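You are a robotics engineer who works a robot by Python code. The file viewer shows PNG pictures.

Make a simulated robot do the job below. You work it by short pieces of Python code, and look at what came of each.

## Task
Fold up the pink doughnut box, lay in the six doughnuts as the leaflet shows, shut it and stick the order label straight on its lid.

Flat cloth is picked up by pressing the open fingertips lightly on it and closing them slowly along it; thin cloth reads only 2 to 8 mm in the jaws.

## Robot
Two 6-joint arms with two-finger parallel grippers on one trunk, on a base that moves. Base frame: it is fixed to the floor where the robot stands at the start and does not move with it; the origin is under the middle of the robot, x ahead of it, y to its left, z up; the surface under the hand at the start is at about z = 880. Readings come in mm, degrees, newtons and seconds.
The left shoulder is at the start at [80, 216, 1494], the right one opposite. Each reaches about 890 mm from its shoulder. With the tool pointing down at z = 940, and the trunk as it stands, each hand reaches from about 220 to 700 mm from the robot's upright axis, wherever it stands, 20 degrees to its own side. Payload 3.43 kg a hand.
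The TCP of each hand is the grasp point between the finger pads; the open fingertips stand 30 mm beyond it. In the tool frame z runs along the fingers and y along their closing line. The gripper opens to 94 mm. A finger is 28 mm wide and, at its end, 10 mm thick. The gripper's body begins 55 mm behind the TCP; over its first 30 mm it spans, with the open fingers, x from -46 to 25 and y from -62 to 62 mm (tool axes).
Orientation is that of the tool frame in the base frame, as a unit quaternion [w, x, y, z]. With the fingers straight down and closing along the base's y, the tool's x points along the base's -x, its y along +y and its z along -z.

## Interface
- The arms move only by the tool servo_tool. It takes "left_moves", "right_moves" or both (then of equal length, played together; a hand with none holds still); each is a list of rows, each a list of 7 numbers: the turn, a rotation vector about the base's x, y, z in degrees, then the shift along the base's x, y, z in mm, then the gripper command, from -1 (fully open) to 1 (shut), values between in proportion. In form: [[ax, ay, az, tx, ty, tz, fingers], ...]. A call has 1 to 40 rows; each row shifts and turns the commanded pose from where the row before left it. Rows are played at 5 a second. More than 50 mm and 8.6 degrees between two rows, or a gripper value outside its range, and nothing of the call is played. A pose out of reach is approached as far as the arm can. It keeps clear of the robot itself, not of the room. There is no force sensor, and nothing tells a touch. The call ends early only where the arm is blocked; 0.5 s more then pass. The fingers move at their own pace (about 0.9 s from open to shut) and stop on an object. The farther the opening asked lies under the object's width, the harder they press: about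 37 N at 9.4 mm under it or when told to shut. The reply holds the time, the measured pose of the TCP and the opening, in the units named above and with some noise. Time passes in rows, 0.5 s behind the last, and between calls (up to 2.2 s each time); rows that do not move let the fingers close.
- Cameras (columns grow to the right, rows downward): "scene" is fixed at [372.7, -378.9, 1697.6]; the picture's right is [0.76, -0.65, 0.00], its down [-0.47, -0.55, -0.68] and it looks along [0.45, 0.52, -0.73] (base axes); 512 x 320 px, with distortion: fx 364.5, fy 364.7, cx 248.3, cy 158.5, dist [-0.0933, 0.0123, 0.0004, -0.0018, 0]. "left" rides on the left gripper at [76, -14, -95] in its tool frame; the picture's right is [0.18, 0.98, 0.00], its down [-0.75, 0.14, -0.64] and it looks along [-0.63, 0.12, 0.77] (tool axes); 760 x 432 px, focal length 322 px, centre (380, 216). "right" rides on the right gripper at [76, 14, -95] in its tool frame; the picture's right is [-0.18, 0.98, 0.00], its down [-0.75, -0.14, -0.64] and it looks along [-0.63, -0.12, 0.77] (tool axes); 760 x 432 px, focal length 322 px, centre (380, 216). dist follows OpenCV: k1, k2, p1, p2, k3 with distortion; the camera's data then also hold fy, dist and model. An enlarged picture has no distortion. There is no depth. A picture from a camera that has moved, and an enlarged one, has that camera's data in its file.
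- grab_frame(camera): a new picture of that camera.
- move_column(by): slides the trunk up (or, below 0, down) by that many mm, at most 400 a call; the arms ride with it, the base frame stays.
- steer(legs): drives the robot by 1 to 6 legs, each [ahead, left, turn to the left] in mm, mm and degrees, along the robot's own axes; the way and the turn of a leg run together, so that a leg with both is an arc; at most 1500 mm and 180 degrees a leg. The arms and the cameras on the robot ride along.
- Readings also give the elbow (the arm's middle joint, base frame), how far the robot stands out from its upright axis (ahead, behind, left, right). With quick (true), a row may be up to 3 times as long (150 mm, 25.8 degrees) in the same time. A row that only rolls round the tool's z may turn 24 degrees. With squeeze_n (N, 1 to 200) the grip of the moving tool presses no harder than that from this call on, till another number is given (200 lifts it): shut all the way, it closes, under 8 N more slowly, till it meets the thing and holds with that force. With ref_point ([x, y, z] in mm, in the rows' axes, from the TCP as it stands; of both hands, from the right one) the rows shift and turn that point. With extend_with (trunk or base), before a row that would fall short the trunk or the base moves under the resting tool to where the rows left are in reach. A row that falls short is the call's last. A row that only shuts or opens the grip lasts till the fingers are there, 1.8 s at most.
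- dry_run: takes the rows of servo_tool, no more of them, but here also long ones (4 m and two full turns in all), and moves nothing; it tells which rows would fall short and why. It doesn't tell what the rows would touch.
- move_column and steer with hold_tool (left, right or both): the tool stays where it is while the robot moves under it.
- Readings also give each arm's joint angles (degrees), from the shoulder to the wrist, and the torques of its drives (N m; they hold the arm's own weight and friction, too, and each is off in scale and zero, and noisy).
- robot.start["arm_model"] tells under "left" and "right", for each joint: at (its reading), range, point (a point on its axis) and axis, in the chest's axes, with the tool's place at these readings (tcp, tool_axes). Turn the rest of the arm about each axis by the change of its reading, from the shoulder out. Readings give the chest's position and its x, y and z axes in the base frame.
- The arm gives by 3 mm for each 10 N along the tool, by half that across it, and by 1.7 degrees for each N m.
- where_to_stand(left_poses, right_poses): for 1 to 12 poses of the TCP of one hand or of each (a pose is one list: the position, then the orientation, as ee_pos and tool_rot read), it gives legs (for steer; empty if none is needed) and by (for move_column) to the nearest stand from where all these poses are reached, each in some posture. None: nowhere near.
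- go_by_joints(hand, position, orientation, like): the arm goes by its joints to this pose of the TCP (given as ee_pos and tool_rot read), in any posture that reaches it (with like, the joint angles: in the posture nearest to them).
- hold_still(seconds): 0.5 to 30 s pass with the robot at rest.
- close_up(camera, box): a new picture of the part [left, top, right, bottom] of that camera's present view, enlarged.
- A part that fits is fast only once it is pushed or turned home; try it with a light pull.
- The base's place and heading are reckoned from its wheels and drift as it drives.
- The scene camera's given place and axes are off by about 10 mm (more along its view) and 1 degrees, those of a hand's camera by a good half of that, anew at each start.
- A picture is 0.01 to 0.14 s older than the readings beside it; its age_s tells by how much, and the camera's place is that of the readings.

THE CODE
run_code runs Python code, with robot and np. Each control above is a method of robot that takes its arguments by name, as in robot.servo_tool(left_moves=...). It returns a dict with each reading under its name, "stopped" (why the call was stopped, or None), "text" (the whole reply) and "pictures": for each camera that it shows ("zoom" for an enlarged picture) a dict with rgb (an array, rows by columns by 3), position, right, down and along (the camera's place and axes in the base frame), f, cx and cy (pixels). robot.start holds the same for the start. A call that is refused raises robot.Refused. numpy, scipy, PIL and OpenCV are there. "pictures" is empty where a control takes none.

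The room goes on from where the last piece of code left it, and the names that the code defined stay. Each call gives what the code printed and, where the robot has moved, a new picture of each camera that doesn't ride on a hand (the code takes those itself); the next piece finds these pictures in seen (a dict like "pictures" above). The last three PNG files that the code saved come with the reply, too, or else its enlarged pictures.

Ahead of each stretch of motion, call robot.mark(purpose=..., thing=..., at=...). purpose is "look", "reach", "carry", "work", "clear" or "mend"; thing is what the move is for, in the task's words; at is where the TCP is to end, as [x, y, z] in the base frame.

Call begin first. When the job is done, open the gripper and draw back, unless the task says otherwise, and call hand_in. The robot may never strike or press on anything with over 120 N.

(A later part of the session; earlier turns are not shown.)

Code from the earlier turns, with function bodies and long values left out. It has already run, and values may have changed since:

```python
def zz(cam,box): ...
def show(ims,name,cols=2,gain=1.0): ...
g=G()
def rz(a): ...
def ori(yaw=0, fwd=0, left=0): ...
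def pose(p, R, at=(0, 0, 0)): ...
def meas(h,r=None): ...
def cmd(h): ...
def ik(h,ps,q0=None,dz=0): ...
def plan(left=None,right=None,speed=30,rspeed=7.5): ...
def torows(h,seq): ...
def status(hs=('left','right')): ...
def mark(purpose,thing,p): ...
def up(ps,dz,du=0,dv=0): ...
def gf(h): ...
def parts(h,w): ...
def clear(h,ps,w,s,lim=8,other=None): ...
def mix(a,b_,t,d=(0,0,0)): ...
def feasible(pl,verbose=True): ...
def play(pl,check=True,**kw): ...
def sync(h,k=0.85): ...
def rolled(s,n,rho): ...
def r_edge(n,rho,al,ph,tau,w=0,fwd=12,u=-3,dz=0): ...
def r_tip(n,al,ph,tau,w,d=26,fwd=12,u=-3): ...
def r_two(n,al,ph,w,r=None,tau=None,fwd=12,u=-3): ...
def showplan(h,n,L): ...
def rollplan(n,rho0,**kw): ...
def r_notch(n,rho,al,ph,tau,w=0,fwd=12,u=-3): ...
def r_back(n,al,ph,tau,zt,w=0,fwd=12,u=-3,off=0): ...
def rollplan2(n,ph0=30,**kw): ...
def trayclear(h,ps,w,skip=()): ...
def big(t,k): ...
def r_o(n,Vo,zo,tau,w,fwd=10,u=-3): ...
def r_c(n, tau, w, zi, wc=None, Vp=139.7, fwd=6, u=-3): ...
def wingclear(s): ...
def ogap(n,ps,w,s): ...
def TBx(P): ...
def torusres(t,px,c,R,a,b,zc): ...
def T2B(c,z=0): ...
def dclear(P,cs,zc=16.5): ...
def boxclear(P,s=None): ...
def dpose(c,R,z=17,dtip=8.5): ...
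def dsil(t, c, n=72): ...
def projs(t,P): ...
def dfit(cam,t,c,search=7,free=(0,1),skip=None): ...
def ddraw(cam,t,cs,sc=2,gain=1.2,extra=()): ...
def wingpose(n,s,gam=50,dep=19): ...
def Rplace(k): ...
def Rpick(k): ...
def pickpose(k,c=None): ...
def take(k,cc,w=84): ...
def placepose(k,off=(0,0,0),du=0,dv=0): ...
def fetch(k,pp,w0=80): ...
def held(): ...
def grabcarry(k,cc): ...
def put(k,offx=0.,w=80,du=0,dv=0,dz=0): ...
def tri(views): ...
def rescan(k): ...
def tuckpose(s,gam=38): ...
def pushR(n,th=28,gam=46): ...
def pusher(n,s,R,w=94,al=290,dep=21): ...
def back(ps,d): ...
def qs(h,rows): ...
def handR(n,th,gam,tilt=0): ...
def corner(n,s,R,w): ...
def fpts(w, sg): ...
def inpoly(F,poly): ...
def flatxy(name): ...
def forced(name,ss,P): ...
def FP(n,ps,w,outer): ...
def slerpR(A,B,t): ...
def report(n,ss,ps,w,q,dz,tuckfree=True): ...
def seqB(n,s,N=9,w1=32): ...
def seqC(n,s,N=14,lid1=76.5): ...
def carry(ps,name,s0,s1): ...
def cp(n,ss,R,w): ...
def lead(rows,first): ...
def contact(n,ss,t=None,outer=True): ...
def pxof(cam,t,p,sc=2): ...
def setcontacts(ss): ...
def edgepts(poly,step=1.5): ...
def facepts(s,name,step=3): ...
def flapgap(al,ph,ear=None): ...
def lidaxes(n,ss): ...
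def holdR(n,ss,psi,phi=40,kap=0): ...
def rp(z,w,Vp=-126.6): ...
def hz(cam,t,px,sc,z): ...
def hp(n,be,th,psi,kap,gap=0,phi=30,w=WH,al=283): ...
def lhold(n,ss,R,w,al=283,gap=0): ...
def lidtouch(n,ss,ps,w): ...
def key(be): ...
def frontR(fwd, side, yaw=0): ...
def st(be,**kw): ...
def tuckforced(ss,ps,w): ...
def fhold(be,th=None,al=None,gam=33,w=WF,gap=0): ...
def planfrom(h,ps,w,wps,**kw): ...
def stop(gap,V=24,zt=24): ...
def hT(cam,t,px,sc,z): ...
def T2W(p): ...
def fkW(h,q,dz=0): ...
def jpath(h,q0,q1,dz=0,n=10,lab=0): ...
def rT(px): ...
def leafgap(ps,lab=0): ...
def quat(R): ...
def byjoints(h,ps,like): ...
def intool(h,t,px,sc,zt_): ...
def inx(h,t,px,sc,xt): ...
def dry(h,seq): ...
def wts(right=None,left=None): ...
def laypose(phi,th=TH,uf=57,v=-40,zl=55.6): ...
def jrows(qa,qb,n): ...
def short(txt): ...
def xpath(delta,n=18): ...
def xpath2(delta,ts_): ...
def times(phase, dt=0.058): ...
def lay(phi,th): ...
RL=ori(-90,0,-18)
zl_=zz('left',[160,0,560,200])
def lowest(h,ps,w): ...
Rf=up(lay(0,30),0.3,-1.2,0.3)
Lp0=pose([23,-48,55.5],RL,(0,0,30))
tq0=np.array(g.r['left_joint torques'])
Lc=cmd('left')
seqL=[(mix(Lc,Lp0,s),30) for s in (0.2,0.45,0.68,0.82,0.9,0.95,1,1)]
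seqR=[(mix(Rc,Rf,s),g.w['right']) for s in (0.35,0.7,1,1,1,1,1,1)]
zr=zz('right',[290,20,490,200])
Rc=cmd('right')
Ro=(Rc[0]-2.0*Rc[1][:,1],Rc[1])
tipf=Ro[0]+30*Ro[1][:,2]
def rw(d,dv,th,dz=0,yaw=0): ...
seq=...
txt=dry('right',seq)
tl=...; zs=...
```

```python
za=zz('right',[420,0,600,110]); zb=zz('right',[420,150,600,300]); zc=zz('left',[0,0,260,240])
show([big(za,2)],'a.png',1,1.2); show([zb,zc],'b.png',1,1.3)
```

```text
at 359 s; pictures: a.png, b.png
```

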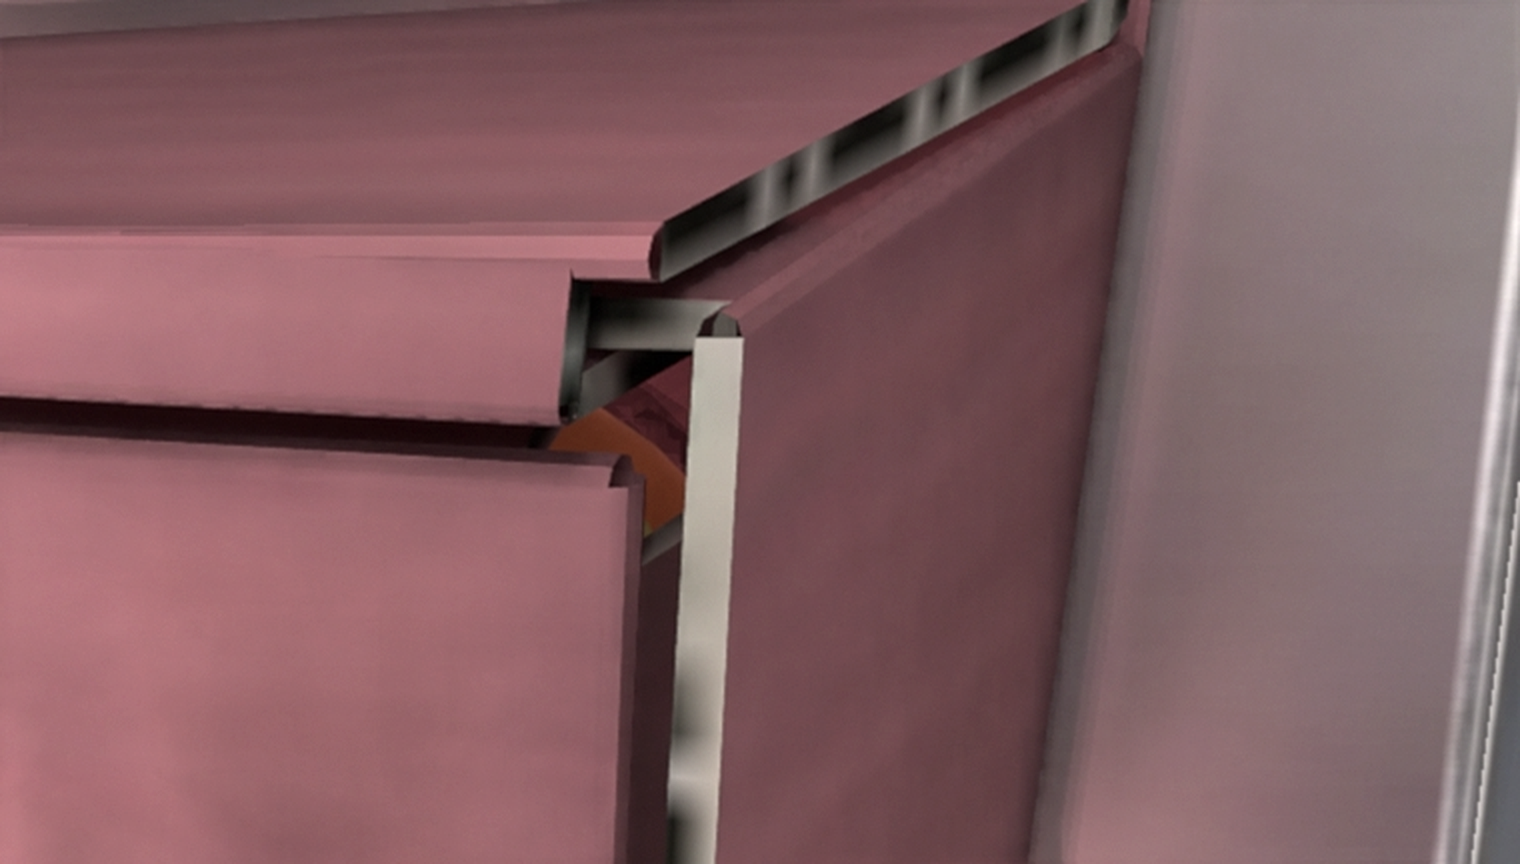

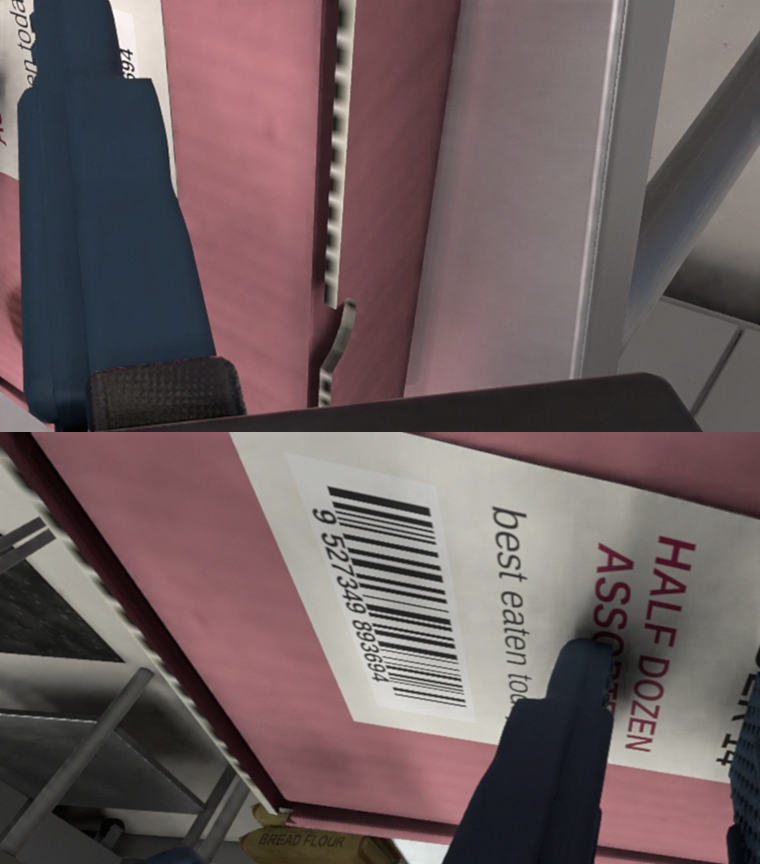

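```python
RV=ori(0,0,0); VL=-40.5
def tipL(u,z,R=RV,v=VL): return pose([u,v,z],R,(0,0,30))
L1=up(cmd('left'),16)
Rend=pose([-40,-300,200],ori(0,25,0)@rz(0),(0,0,30))
for yaw in (60,90,-90):
    print(yaw,ik('right',pose([-40,-300,190],ori(yaw,30,0),(0,0,30)))[0].round())
print(np.round(frontR(46,-1),2)); print(np.round(ori(90,44,0),2))
for u in (38,0,-38): print(u,ik('left',tipL(u,52))[0].round(),ik('left',tipL(u,68))[0].round())
```

```text
60 [   1.   -9.    0.  144.   -3. -105.  -55.]
90 [   1.   -9.    0.  144.   -3. -105.  -85.]
-90 [   1.   -9.    0.  144.   -3. -105.   95.]
[[ 0.   -0.69  0.72]
 [-1.    0.    0.  ]
 [ 0.   -0.72 -0.69]]
[[-0.   -0.72  0.69]
 [-1.    0.    0.  ]
 [-0.   -0.69 -0.72]]
38 [ -24.   24.    0.   80.    0. -105.   17.] [ -24.   25.    0.   83.    0. -107.   17.]
0 [ -25.   18.    0.   89.    0. -108.   18.] [ -25.   19.    0.   91.    0. -110.   18.]
-38 [ -27.   13.    0.   97.    0. -110.   20.] [ -27.   13.    0.   99.    0. -113.   20.]
at 359 s; pictures: none, as the robot has not moved
```

```python
RV=ori(0,2,0)
Rmid=pose([-55,-190,150],ori(90,44,0),(0,0,30)); Rend=pose([0,-290,165],ori(90,42,0),(0,0,30))
La=up(cmd('left'),17); Lb=tipL(37,68,RV)
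pl=plan(left=[(La,30,8),(pose([30,-43,76],ori(-45,1,-8),(0,0,30)),36,10),(Lb,42,10)],right=[(Rmid,60,25),(Rend,90,25)],rspeed=8.2)
print(len(pl['left']),feasible(pl))
for (a,wa),(b,wb) in zip(pl['left'],pl['right']):
    print(lowest('left',a,wa),round(wa),clear('left',a,wa,g.s,-9,('right',b,wb)),clear('right',b,wb,g.s,15))
sq=[]
for i,(u,z) in enumerate(((37,52.5),(0,52.0),(-38,51.5))):
    if i: sq+=[(tipL(up_,62,RV),42),(tipL(up_-8,68,RV),42),(tipL(u+8,68,RV),42)]
    sq+=[(tipL(u,61,RV),42),(tipL(u,56,RV),42),(tipL(u,z,RV),42),(tipL(u,z,RV),42),(tipL(u,z,RV),42)]; up_=u
print(robot.dry_run(left_moves=torows('left',pl['left']+sq),right_moves=torows('right',pl['right']+[pl['right'][-1]]*len(sq)))['text'], len(pl['left']+sq))
```

```text
left 14 rows; ik err 0.0 margin 8 min [ -24   19    0   85   -1 -107  -76] max [ -17   23    0   90   18 -103   17]
right 14 rows; ik err 0.0 margin 9 min [-48 -19   0 124 -36 -82 -83] max [ -2 -13   0 138  -6 -80 -39]
14 True
[ 38.  -34.7  58.8] 30 ['hands 58'] []
[ 38.  -34.7  66.3] 30 ['hands 68'] []
[ 48.  -31.6  68.4] 31 ['hands 74'] []
[ 47.5 -27.6  68.8] 32 ['hands 79'] []
[ 46.4 -23.7  69.3] 33 ['hands 85'] []
[ 44.9 -20.1  70. ] 34 ['hands 93'] []
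[ 42.8 -16.9  70.8] 35 ['hands 102'] []
[ 40.3 -14.   71.9] 36 ['hands 110'] []
[ 38.  -11.9  71.3] 37 ['hands 120'] []
[ 35.4 -10.4  70.4] 38 ['hands 131'] []
[32.5 -9.3 69.6] 39 ['hands 141'] []
[29.5 -8.8 68.9] 40 ['hands 147'] []
[26.3 -8.9 68.2] 41 ['hands 153'] []
[ 23.  -19.5  67.5] 42 ['hands 161'] []
every row is in reach 35
at 359 s; pictures: scene
```

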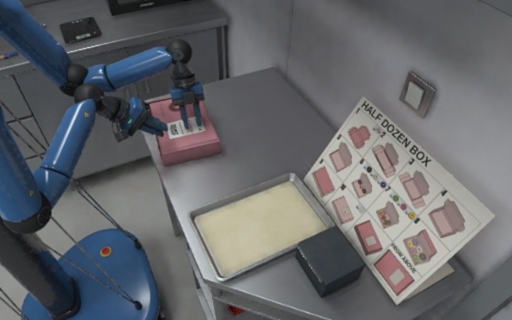

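```python
pl['left']=[(p,30 if i<2 else 42) for i,(p,w) in enumerate(pl['left'])]
def rep(u):
    m=meas('left'); c=cmd('left'); print(u,'tips',(m[0]+30*m[1][:,2]).round(1),'err',(m[0]-c[0]).round(1),'w',g.r['left_gripper_width'],'tq',g.r['left_joint torques'])
mark('work','order label',tipL(37,52.5,RV)[0])
s1=[(tipL(37,61,RV),42),(tipL(37,56,RV),42),(tipL(37,52.8,RV),42)]
play({'left':pl['left']+s1,'right':pl['right']+[pl['right'][-1]]*3}); rep(37)
zs=zz('scene',[140,88,230,168]); tl=gf('left')
show([big(zs,3)],'a.png',1,1.3); show([tl],'b.png',1,1.1)
```

```text
37 tips [ 37.3 -39.9  56. ] err [0.4 0.6 3.2] w 41.5 tq [-2.18, 15.59, 0.7, 6.07, 0.21, 0.11, -0.05]
at 362 s; pictures: scene, a.png, b.png
```

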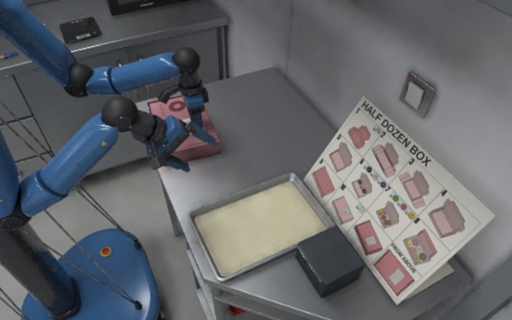

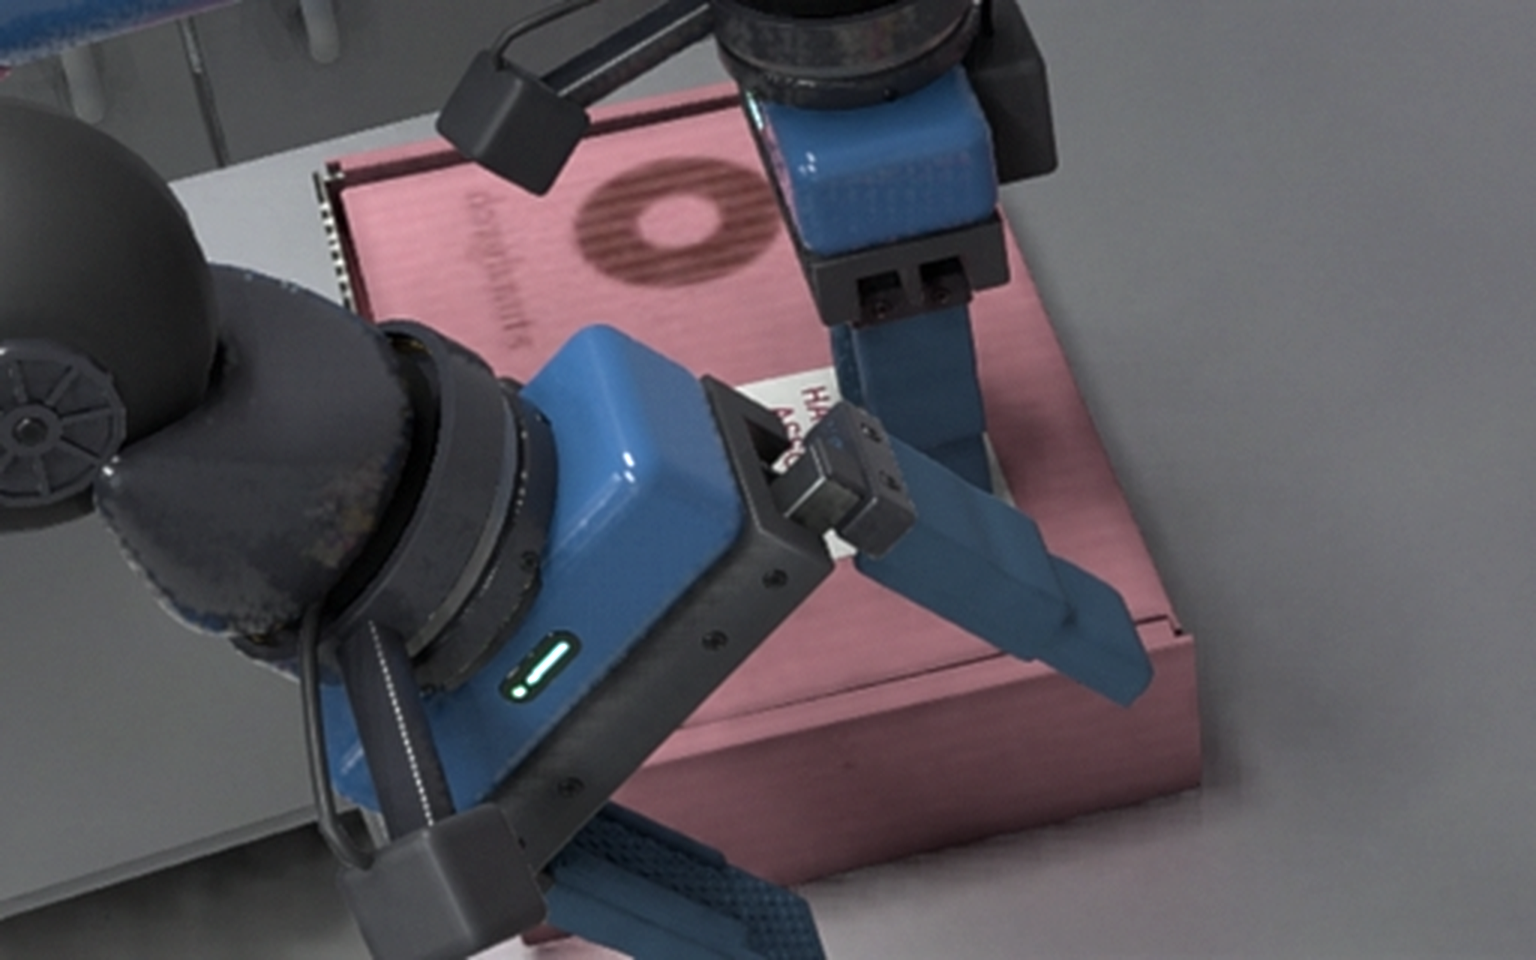

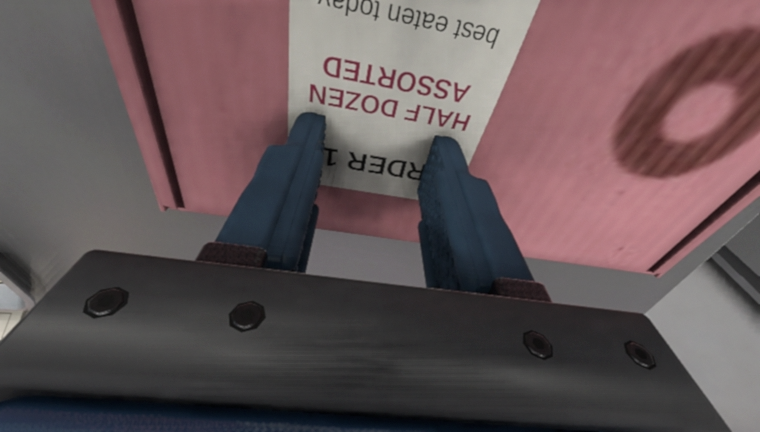

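```python
up_=37; ims=[]
for u,z in ((0,52.0),(-38,51.2)):
    mark('work','order label',tipL(u,z,RV)[0])
    sq=[(tipL(up_,60,RV),42),(tipL(up_-4,67,RV),42),(tipL((u+up_)/2,69,RV),42),(tipL(u+3,67,RV),42),(tipL(u,61,RV),42),(tipL(u,55.5,RV),42),(tipL(u,z,RV),42)]
    play({'left':sq}); rep(u); up_=u; ims.append(gf('left'))
show(ims,'b.png',1,1.1); show([gf('right')],'a.png',1,1.1)
```

```text
0 tips [  1.4 -41.   55.8] err [ 1.5 -0.6  3.8] w 41.7 tq [-1.68, 14.21, 0.69, 6.77, 0.24, 0.22, -0.11]
-38 tips [-34.8 -40.5  53.3] err [3.2 0.  2.1] w 41.6 tq [-1.42, 12.31, 0.93, 6.95, 0.19, 0.1, -0.01]
at 366 s; pictures: scene, b.png, a.png
```

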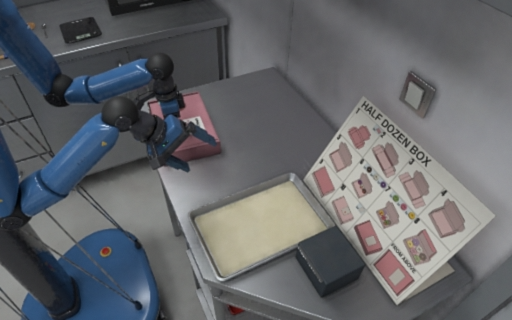

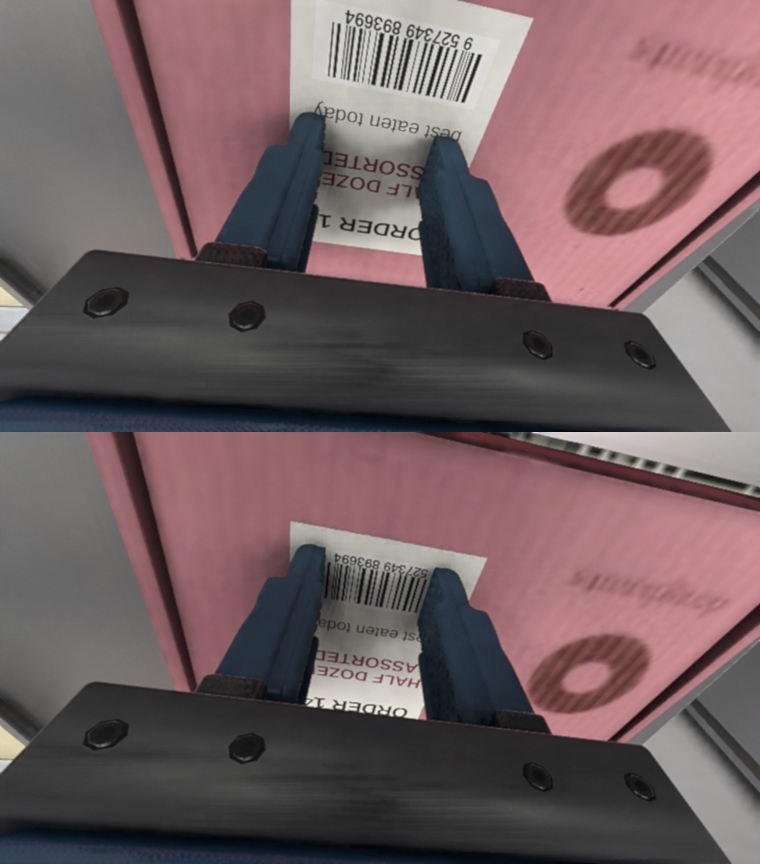

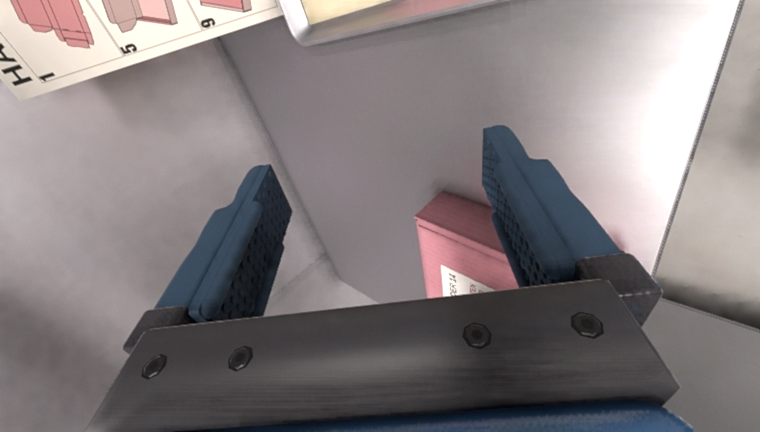

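```python
Lend=pose([10,70,215],ori(0,22,0),(0,0,30)); Rend2=pose([40,-420,185],ori(90,50,0),(0,0,30))
pl=plan(left=[(tipL(-37,68,ori(0,3,0)),42,9),(tipL(-22,130,ori(0,12,0),-10),70,22),(Lend,92,25)],right=[(Rend2,92,20)])
pl['right']=[(p,90) for p,w in pl['right']]
print(feasible(pl)); txt=robot.dry_run(left_moves=torows('left',pl['left']),right_moves=torows('right',pl['right']))['text']; print(txt)
print(min(leafgap(p) for p,w in pl['right']))
if txt.startswith('every'):
    mark('clear','order label',Lend[0])
    play(pl); status()
    zs=zz('scene',[140,88,230,168]); tl=gf('left'); ts=gf('scene')
    show([big(zs,3)],'a.png',1,1.3); show([big(tl,2)],'b.png',1,1.1); show([big(ts,2)],'c.png',1,1.1)
```

```text
left 10 rows; ik err 8.4 margin 0 min [ -27   11    0  100   -4 -115    4] max [ -12   14    0  124   -1 -110   20]
right 10 rows; ik err 0.0 margin 9 min [   2  -15    0  132   -4  -80 -108] max [ 28  -9   0 138  17 -76 -85]
False
left hand would fall short: row 8, 10 (row 8: joint 5 at its end (1 is at the shoulder); short by 26.0 mm and 2.0 degrees; the last pose is in reach with the trunk moved by 50.0 mm; with extend_with the robot looks for a place from which the rows are in reach)
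314.56842630936563
at 366 s; pictures: scene
```

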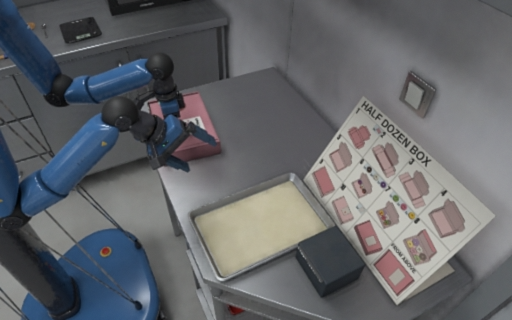

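```python
Lend=pose([25,70,205],ori(0,31,0),(0,0,30))
pl=plan(left=[(tipL(-37,68,ori(0,4,0)),42,9),(tipL(-18,130,ori(0,17,0),-10),70,22),(Lend,92,25)],right=[(Rend2,92,20)])
pl['right']=[(p,90) for p,w in pl['right']]
ok=feasible(pl); txt=robot.dry_run(left_moves=torows('left',pl['left']),right_moves=torows('right',pl['right']))['text']; print(txt)
if ok and txt.startswith('every'):
    mark('clear','order label',Lend[0])
    play(pl); status()
    zs=zz('scene',[140,88,230,168]); tl=gf('left'); ts=gf('scene')
    show([big(zs,3)],'a.png',1,1.3); show([big(tl,2)],'b.png',1,1.1); show([big(ts,2)],'c.png',1,1.1)
```

```text
left 10 rows; ik err 0.0 margin 5 min [ -28    8    0  101   -5 -110    4] max [ -13   11    0  126   -1 -105   20]
right 10 rows; ik err 0.0 margin 9 min [   2  -15    0  132   -4  -80 -108] max [ 28  -9   0 138  17 -76 -85]
every row is in reach
left tcp [ 10.6  70.  230.5] err [ 1.1 -0.  -0.3] rot err [0.  0.1 0.1] w 91.9 q [-13, 10, 0, 126, -3, -105, 4]
right tcp [  16.6 -419.3  208.4] err [-0.5  0.7  4.1] rot err [-0.  -0.3 -0.1] w 89.9 q [28, -10, 0, 133, 16, -76, -108]
at 369 s; pictures: scene, a.png, b.png, c.png
```

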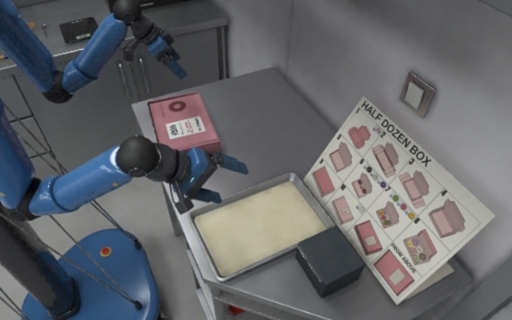

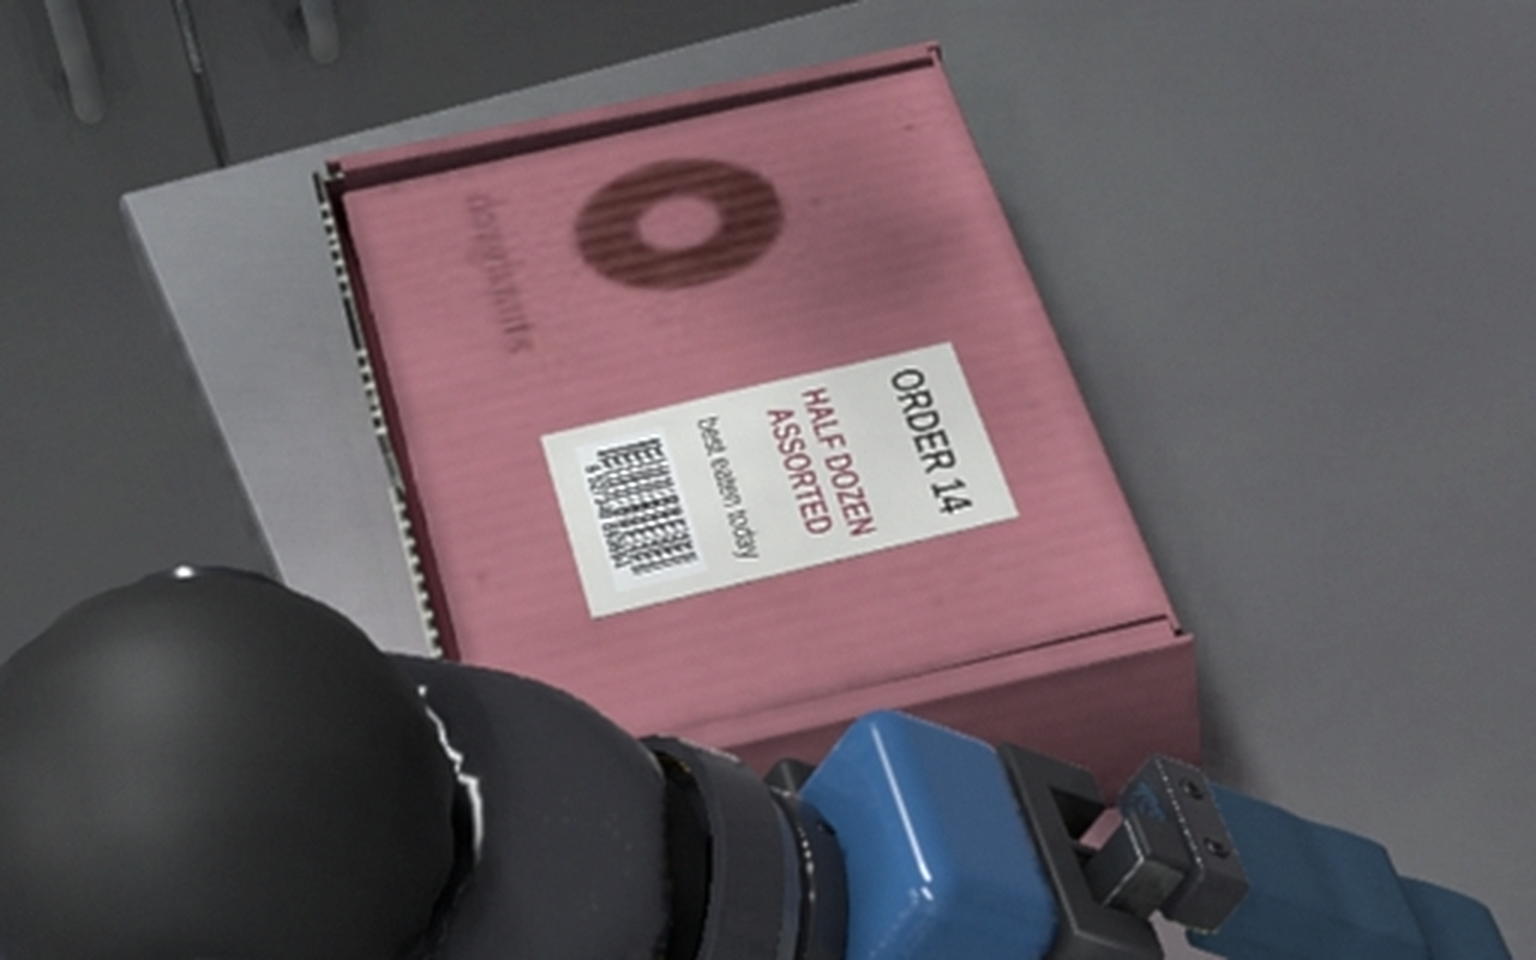

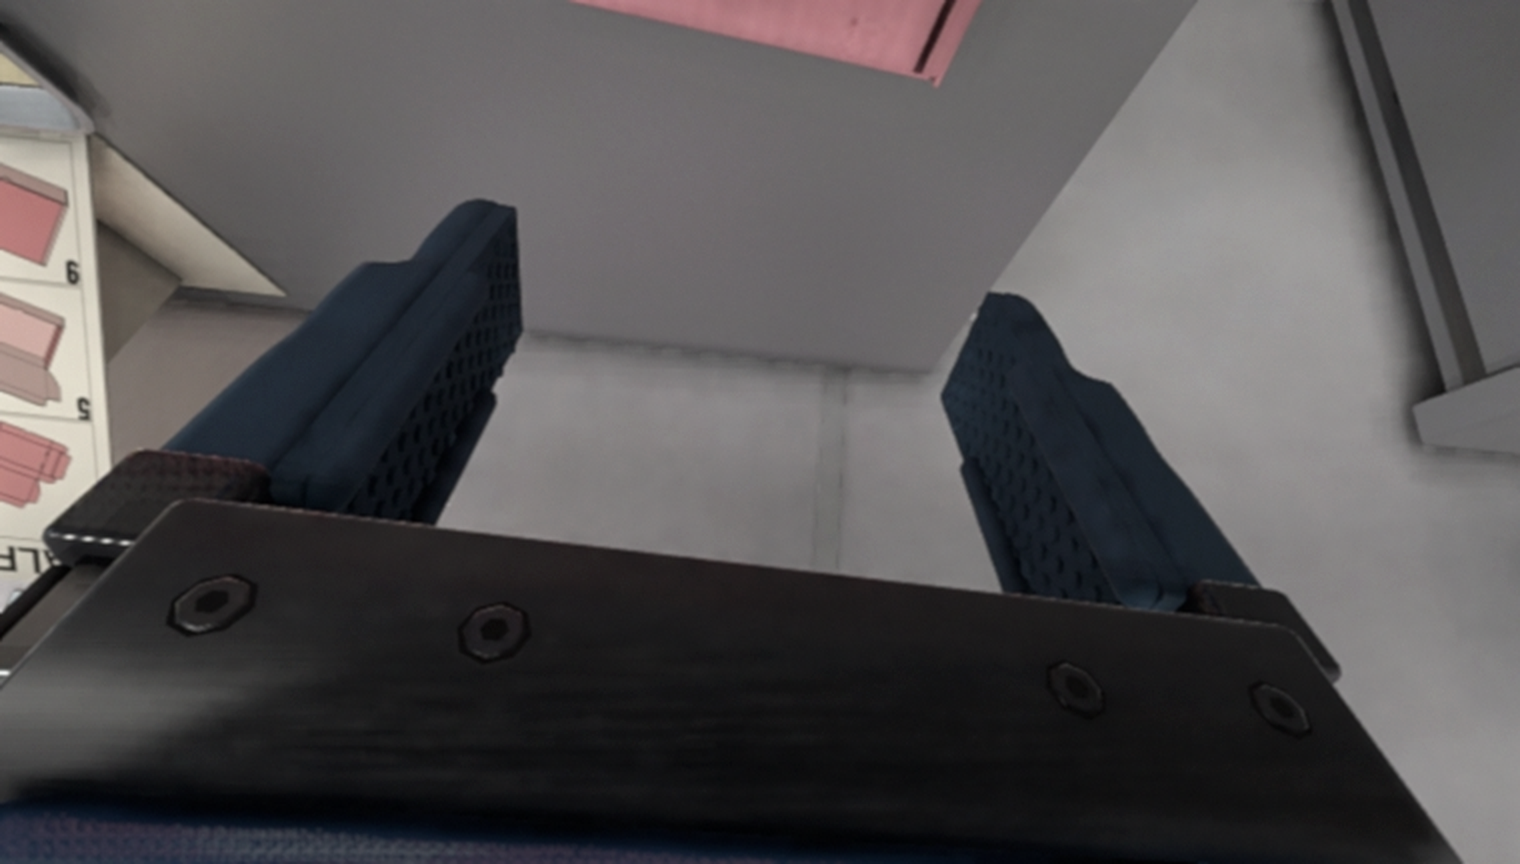

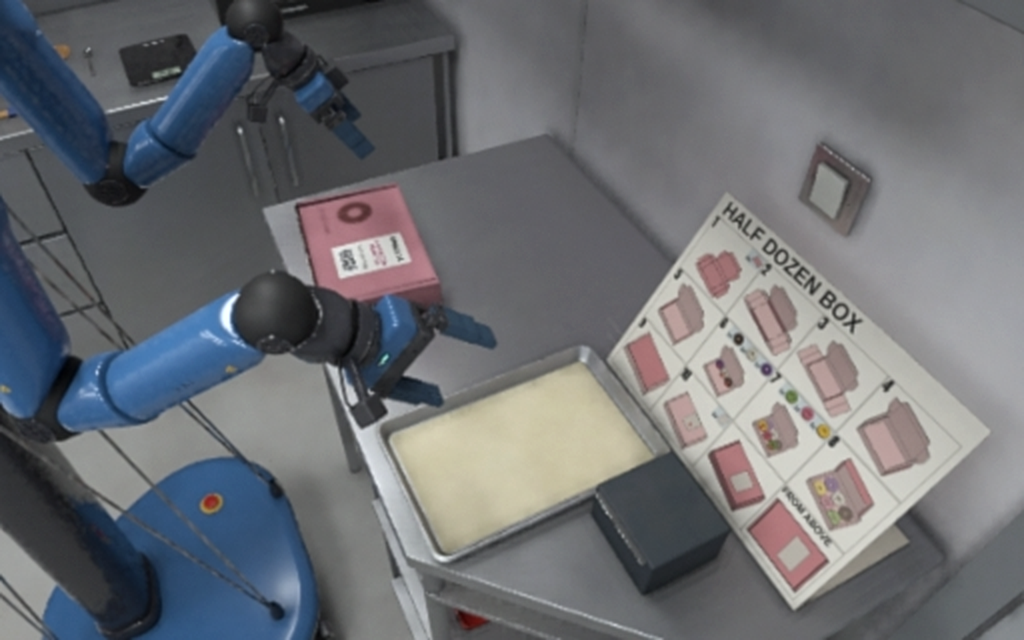

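```python
c={n:hz('scene',zs,px,3,z) for n,px,z in(('farL',(950,342),54.8),('farR',(1018,515),54.8),('nearL',(540,436),53),('nearR',(592,618),53))}
b={n:hz('scene',zs,px,3,55) for n,px in(('BL',(938,42)),('BR',(1195,636)),('FL',(327,163)))}
print({k:v.round(1) for k,v in {**c,**b}.items()})
ang=lambda d: np.degrees(np.arctan2(d[1],d[0]))
print('label long',ang(c['farL']-c['nearL']).round(2),ang(c['farR']-c['nearR']).round(2),'box side',ang(b['BL']-b['FL']).round(2))
print('label short',ang(c['farL']-c['farR']).round(2),ang(c['nearL']-c['nearR']).round(2),'box back',ang(b['BL']-b['BR']).round(2))
print('centre',(np.mean(list(c.values()),0)-(b['FL']+b['BR'])/2).round(1))
robot.hold_still(seconds=2)
z2=zz('scene',[140,88,230,168]); print('diff',np.abs(z2['rgb'].astype(int)-zs['rgb']).mean().round(2))
show([big(z2,2)],'a.png',1,1.3); show([robot.start['pictures']['scene'],gf('scene')],'b.png',2,1.1); show([gf('right')],'c.png',1)
```

```text
{'farL': array([57.9, -2.1, 54.8]), 'farR': array([ 57.3, -77.4,  54.8]), 'nearL': array([-55.7,  -2.5,  53. ]), 'nearR': array([-56.2, -78.2,  53. ]), 'BL': array([ 88.7, 134.7,  55. ]), 'BR': array([  88.2, -137.5,   55. ]), 'FL': array([-91.6, 134.3,  55. ])}
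label long 0.24 0.42 box side 0.13
label short 89.57 89.63 box back 89.9
centre [  2.5 -38.5  -1.1]
diff 1.21
at 371 s; pictures: scene, a.png, b.png, c.png
```

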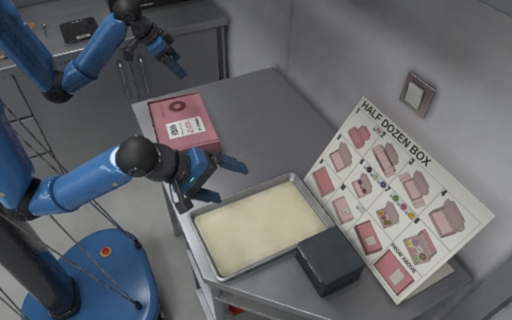

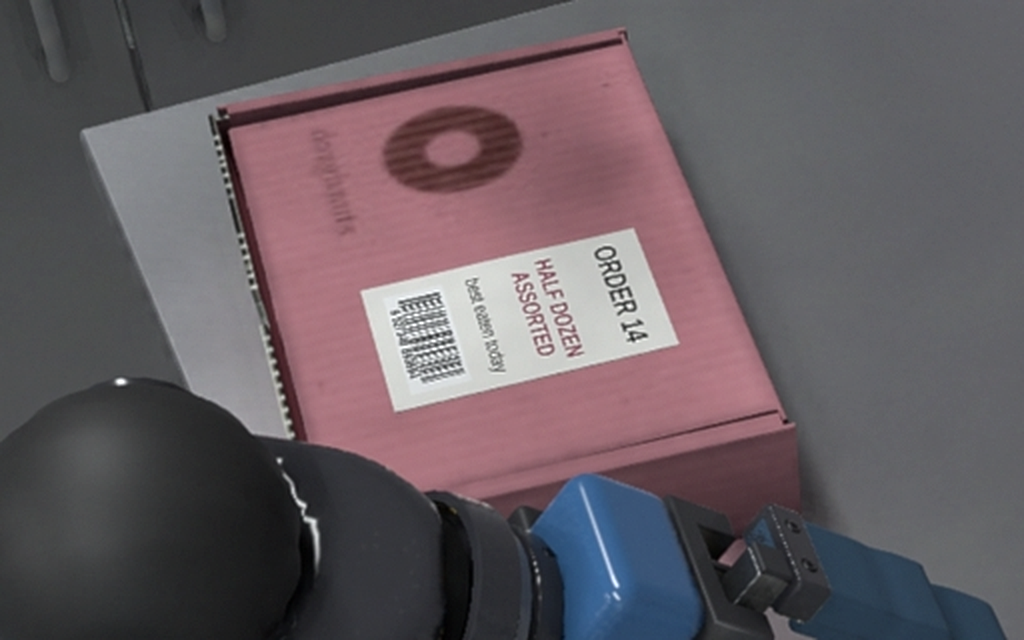

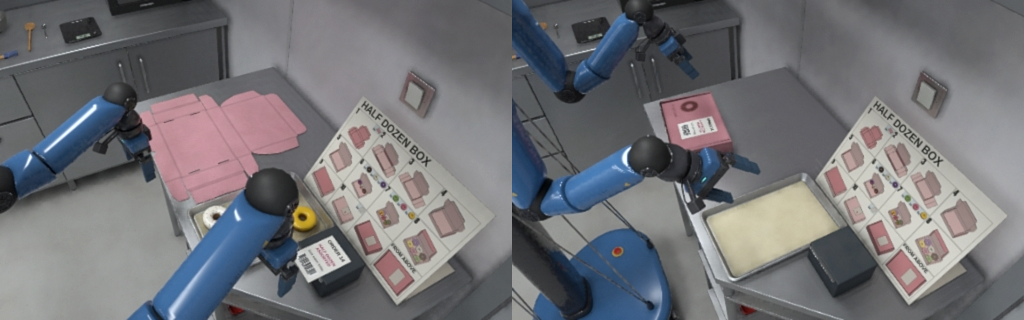

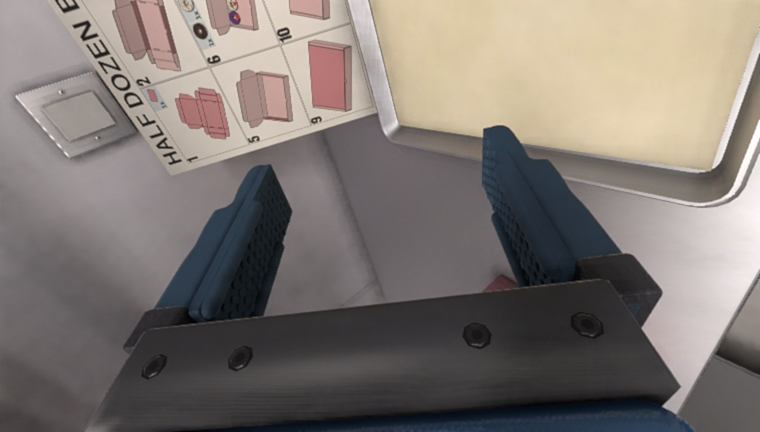

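Request:
hand_in()

```text
Handed in.
```

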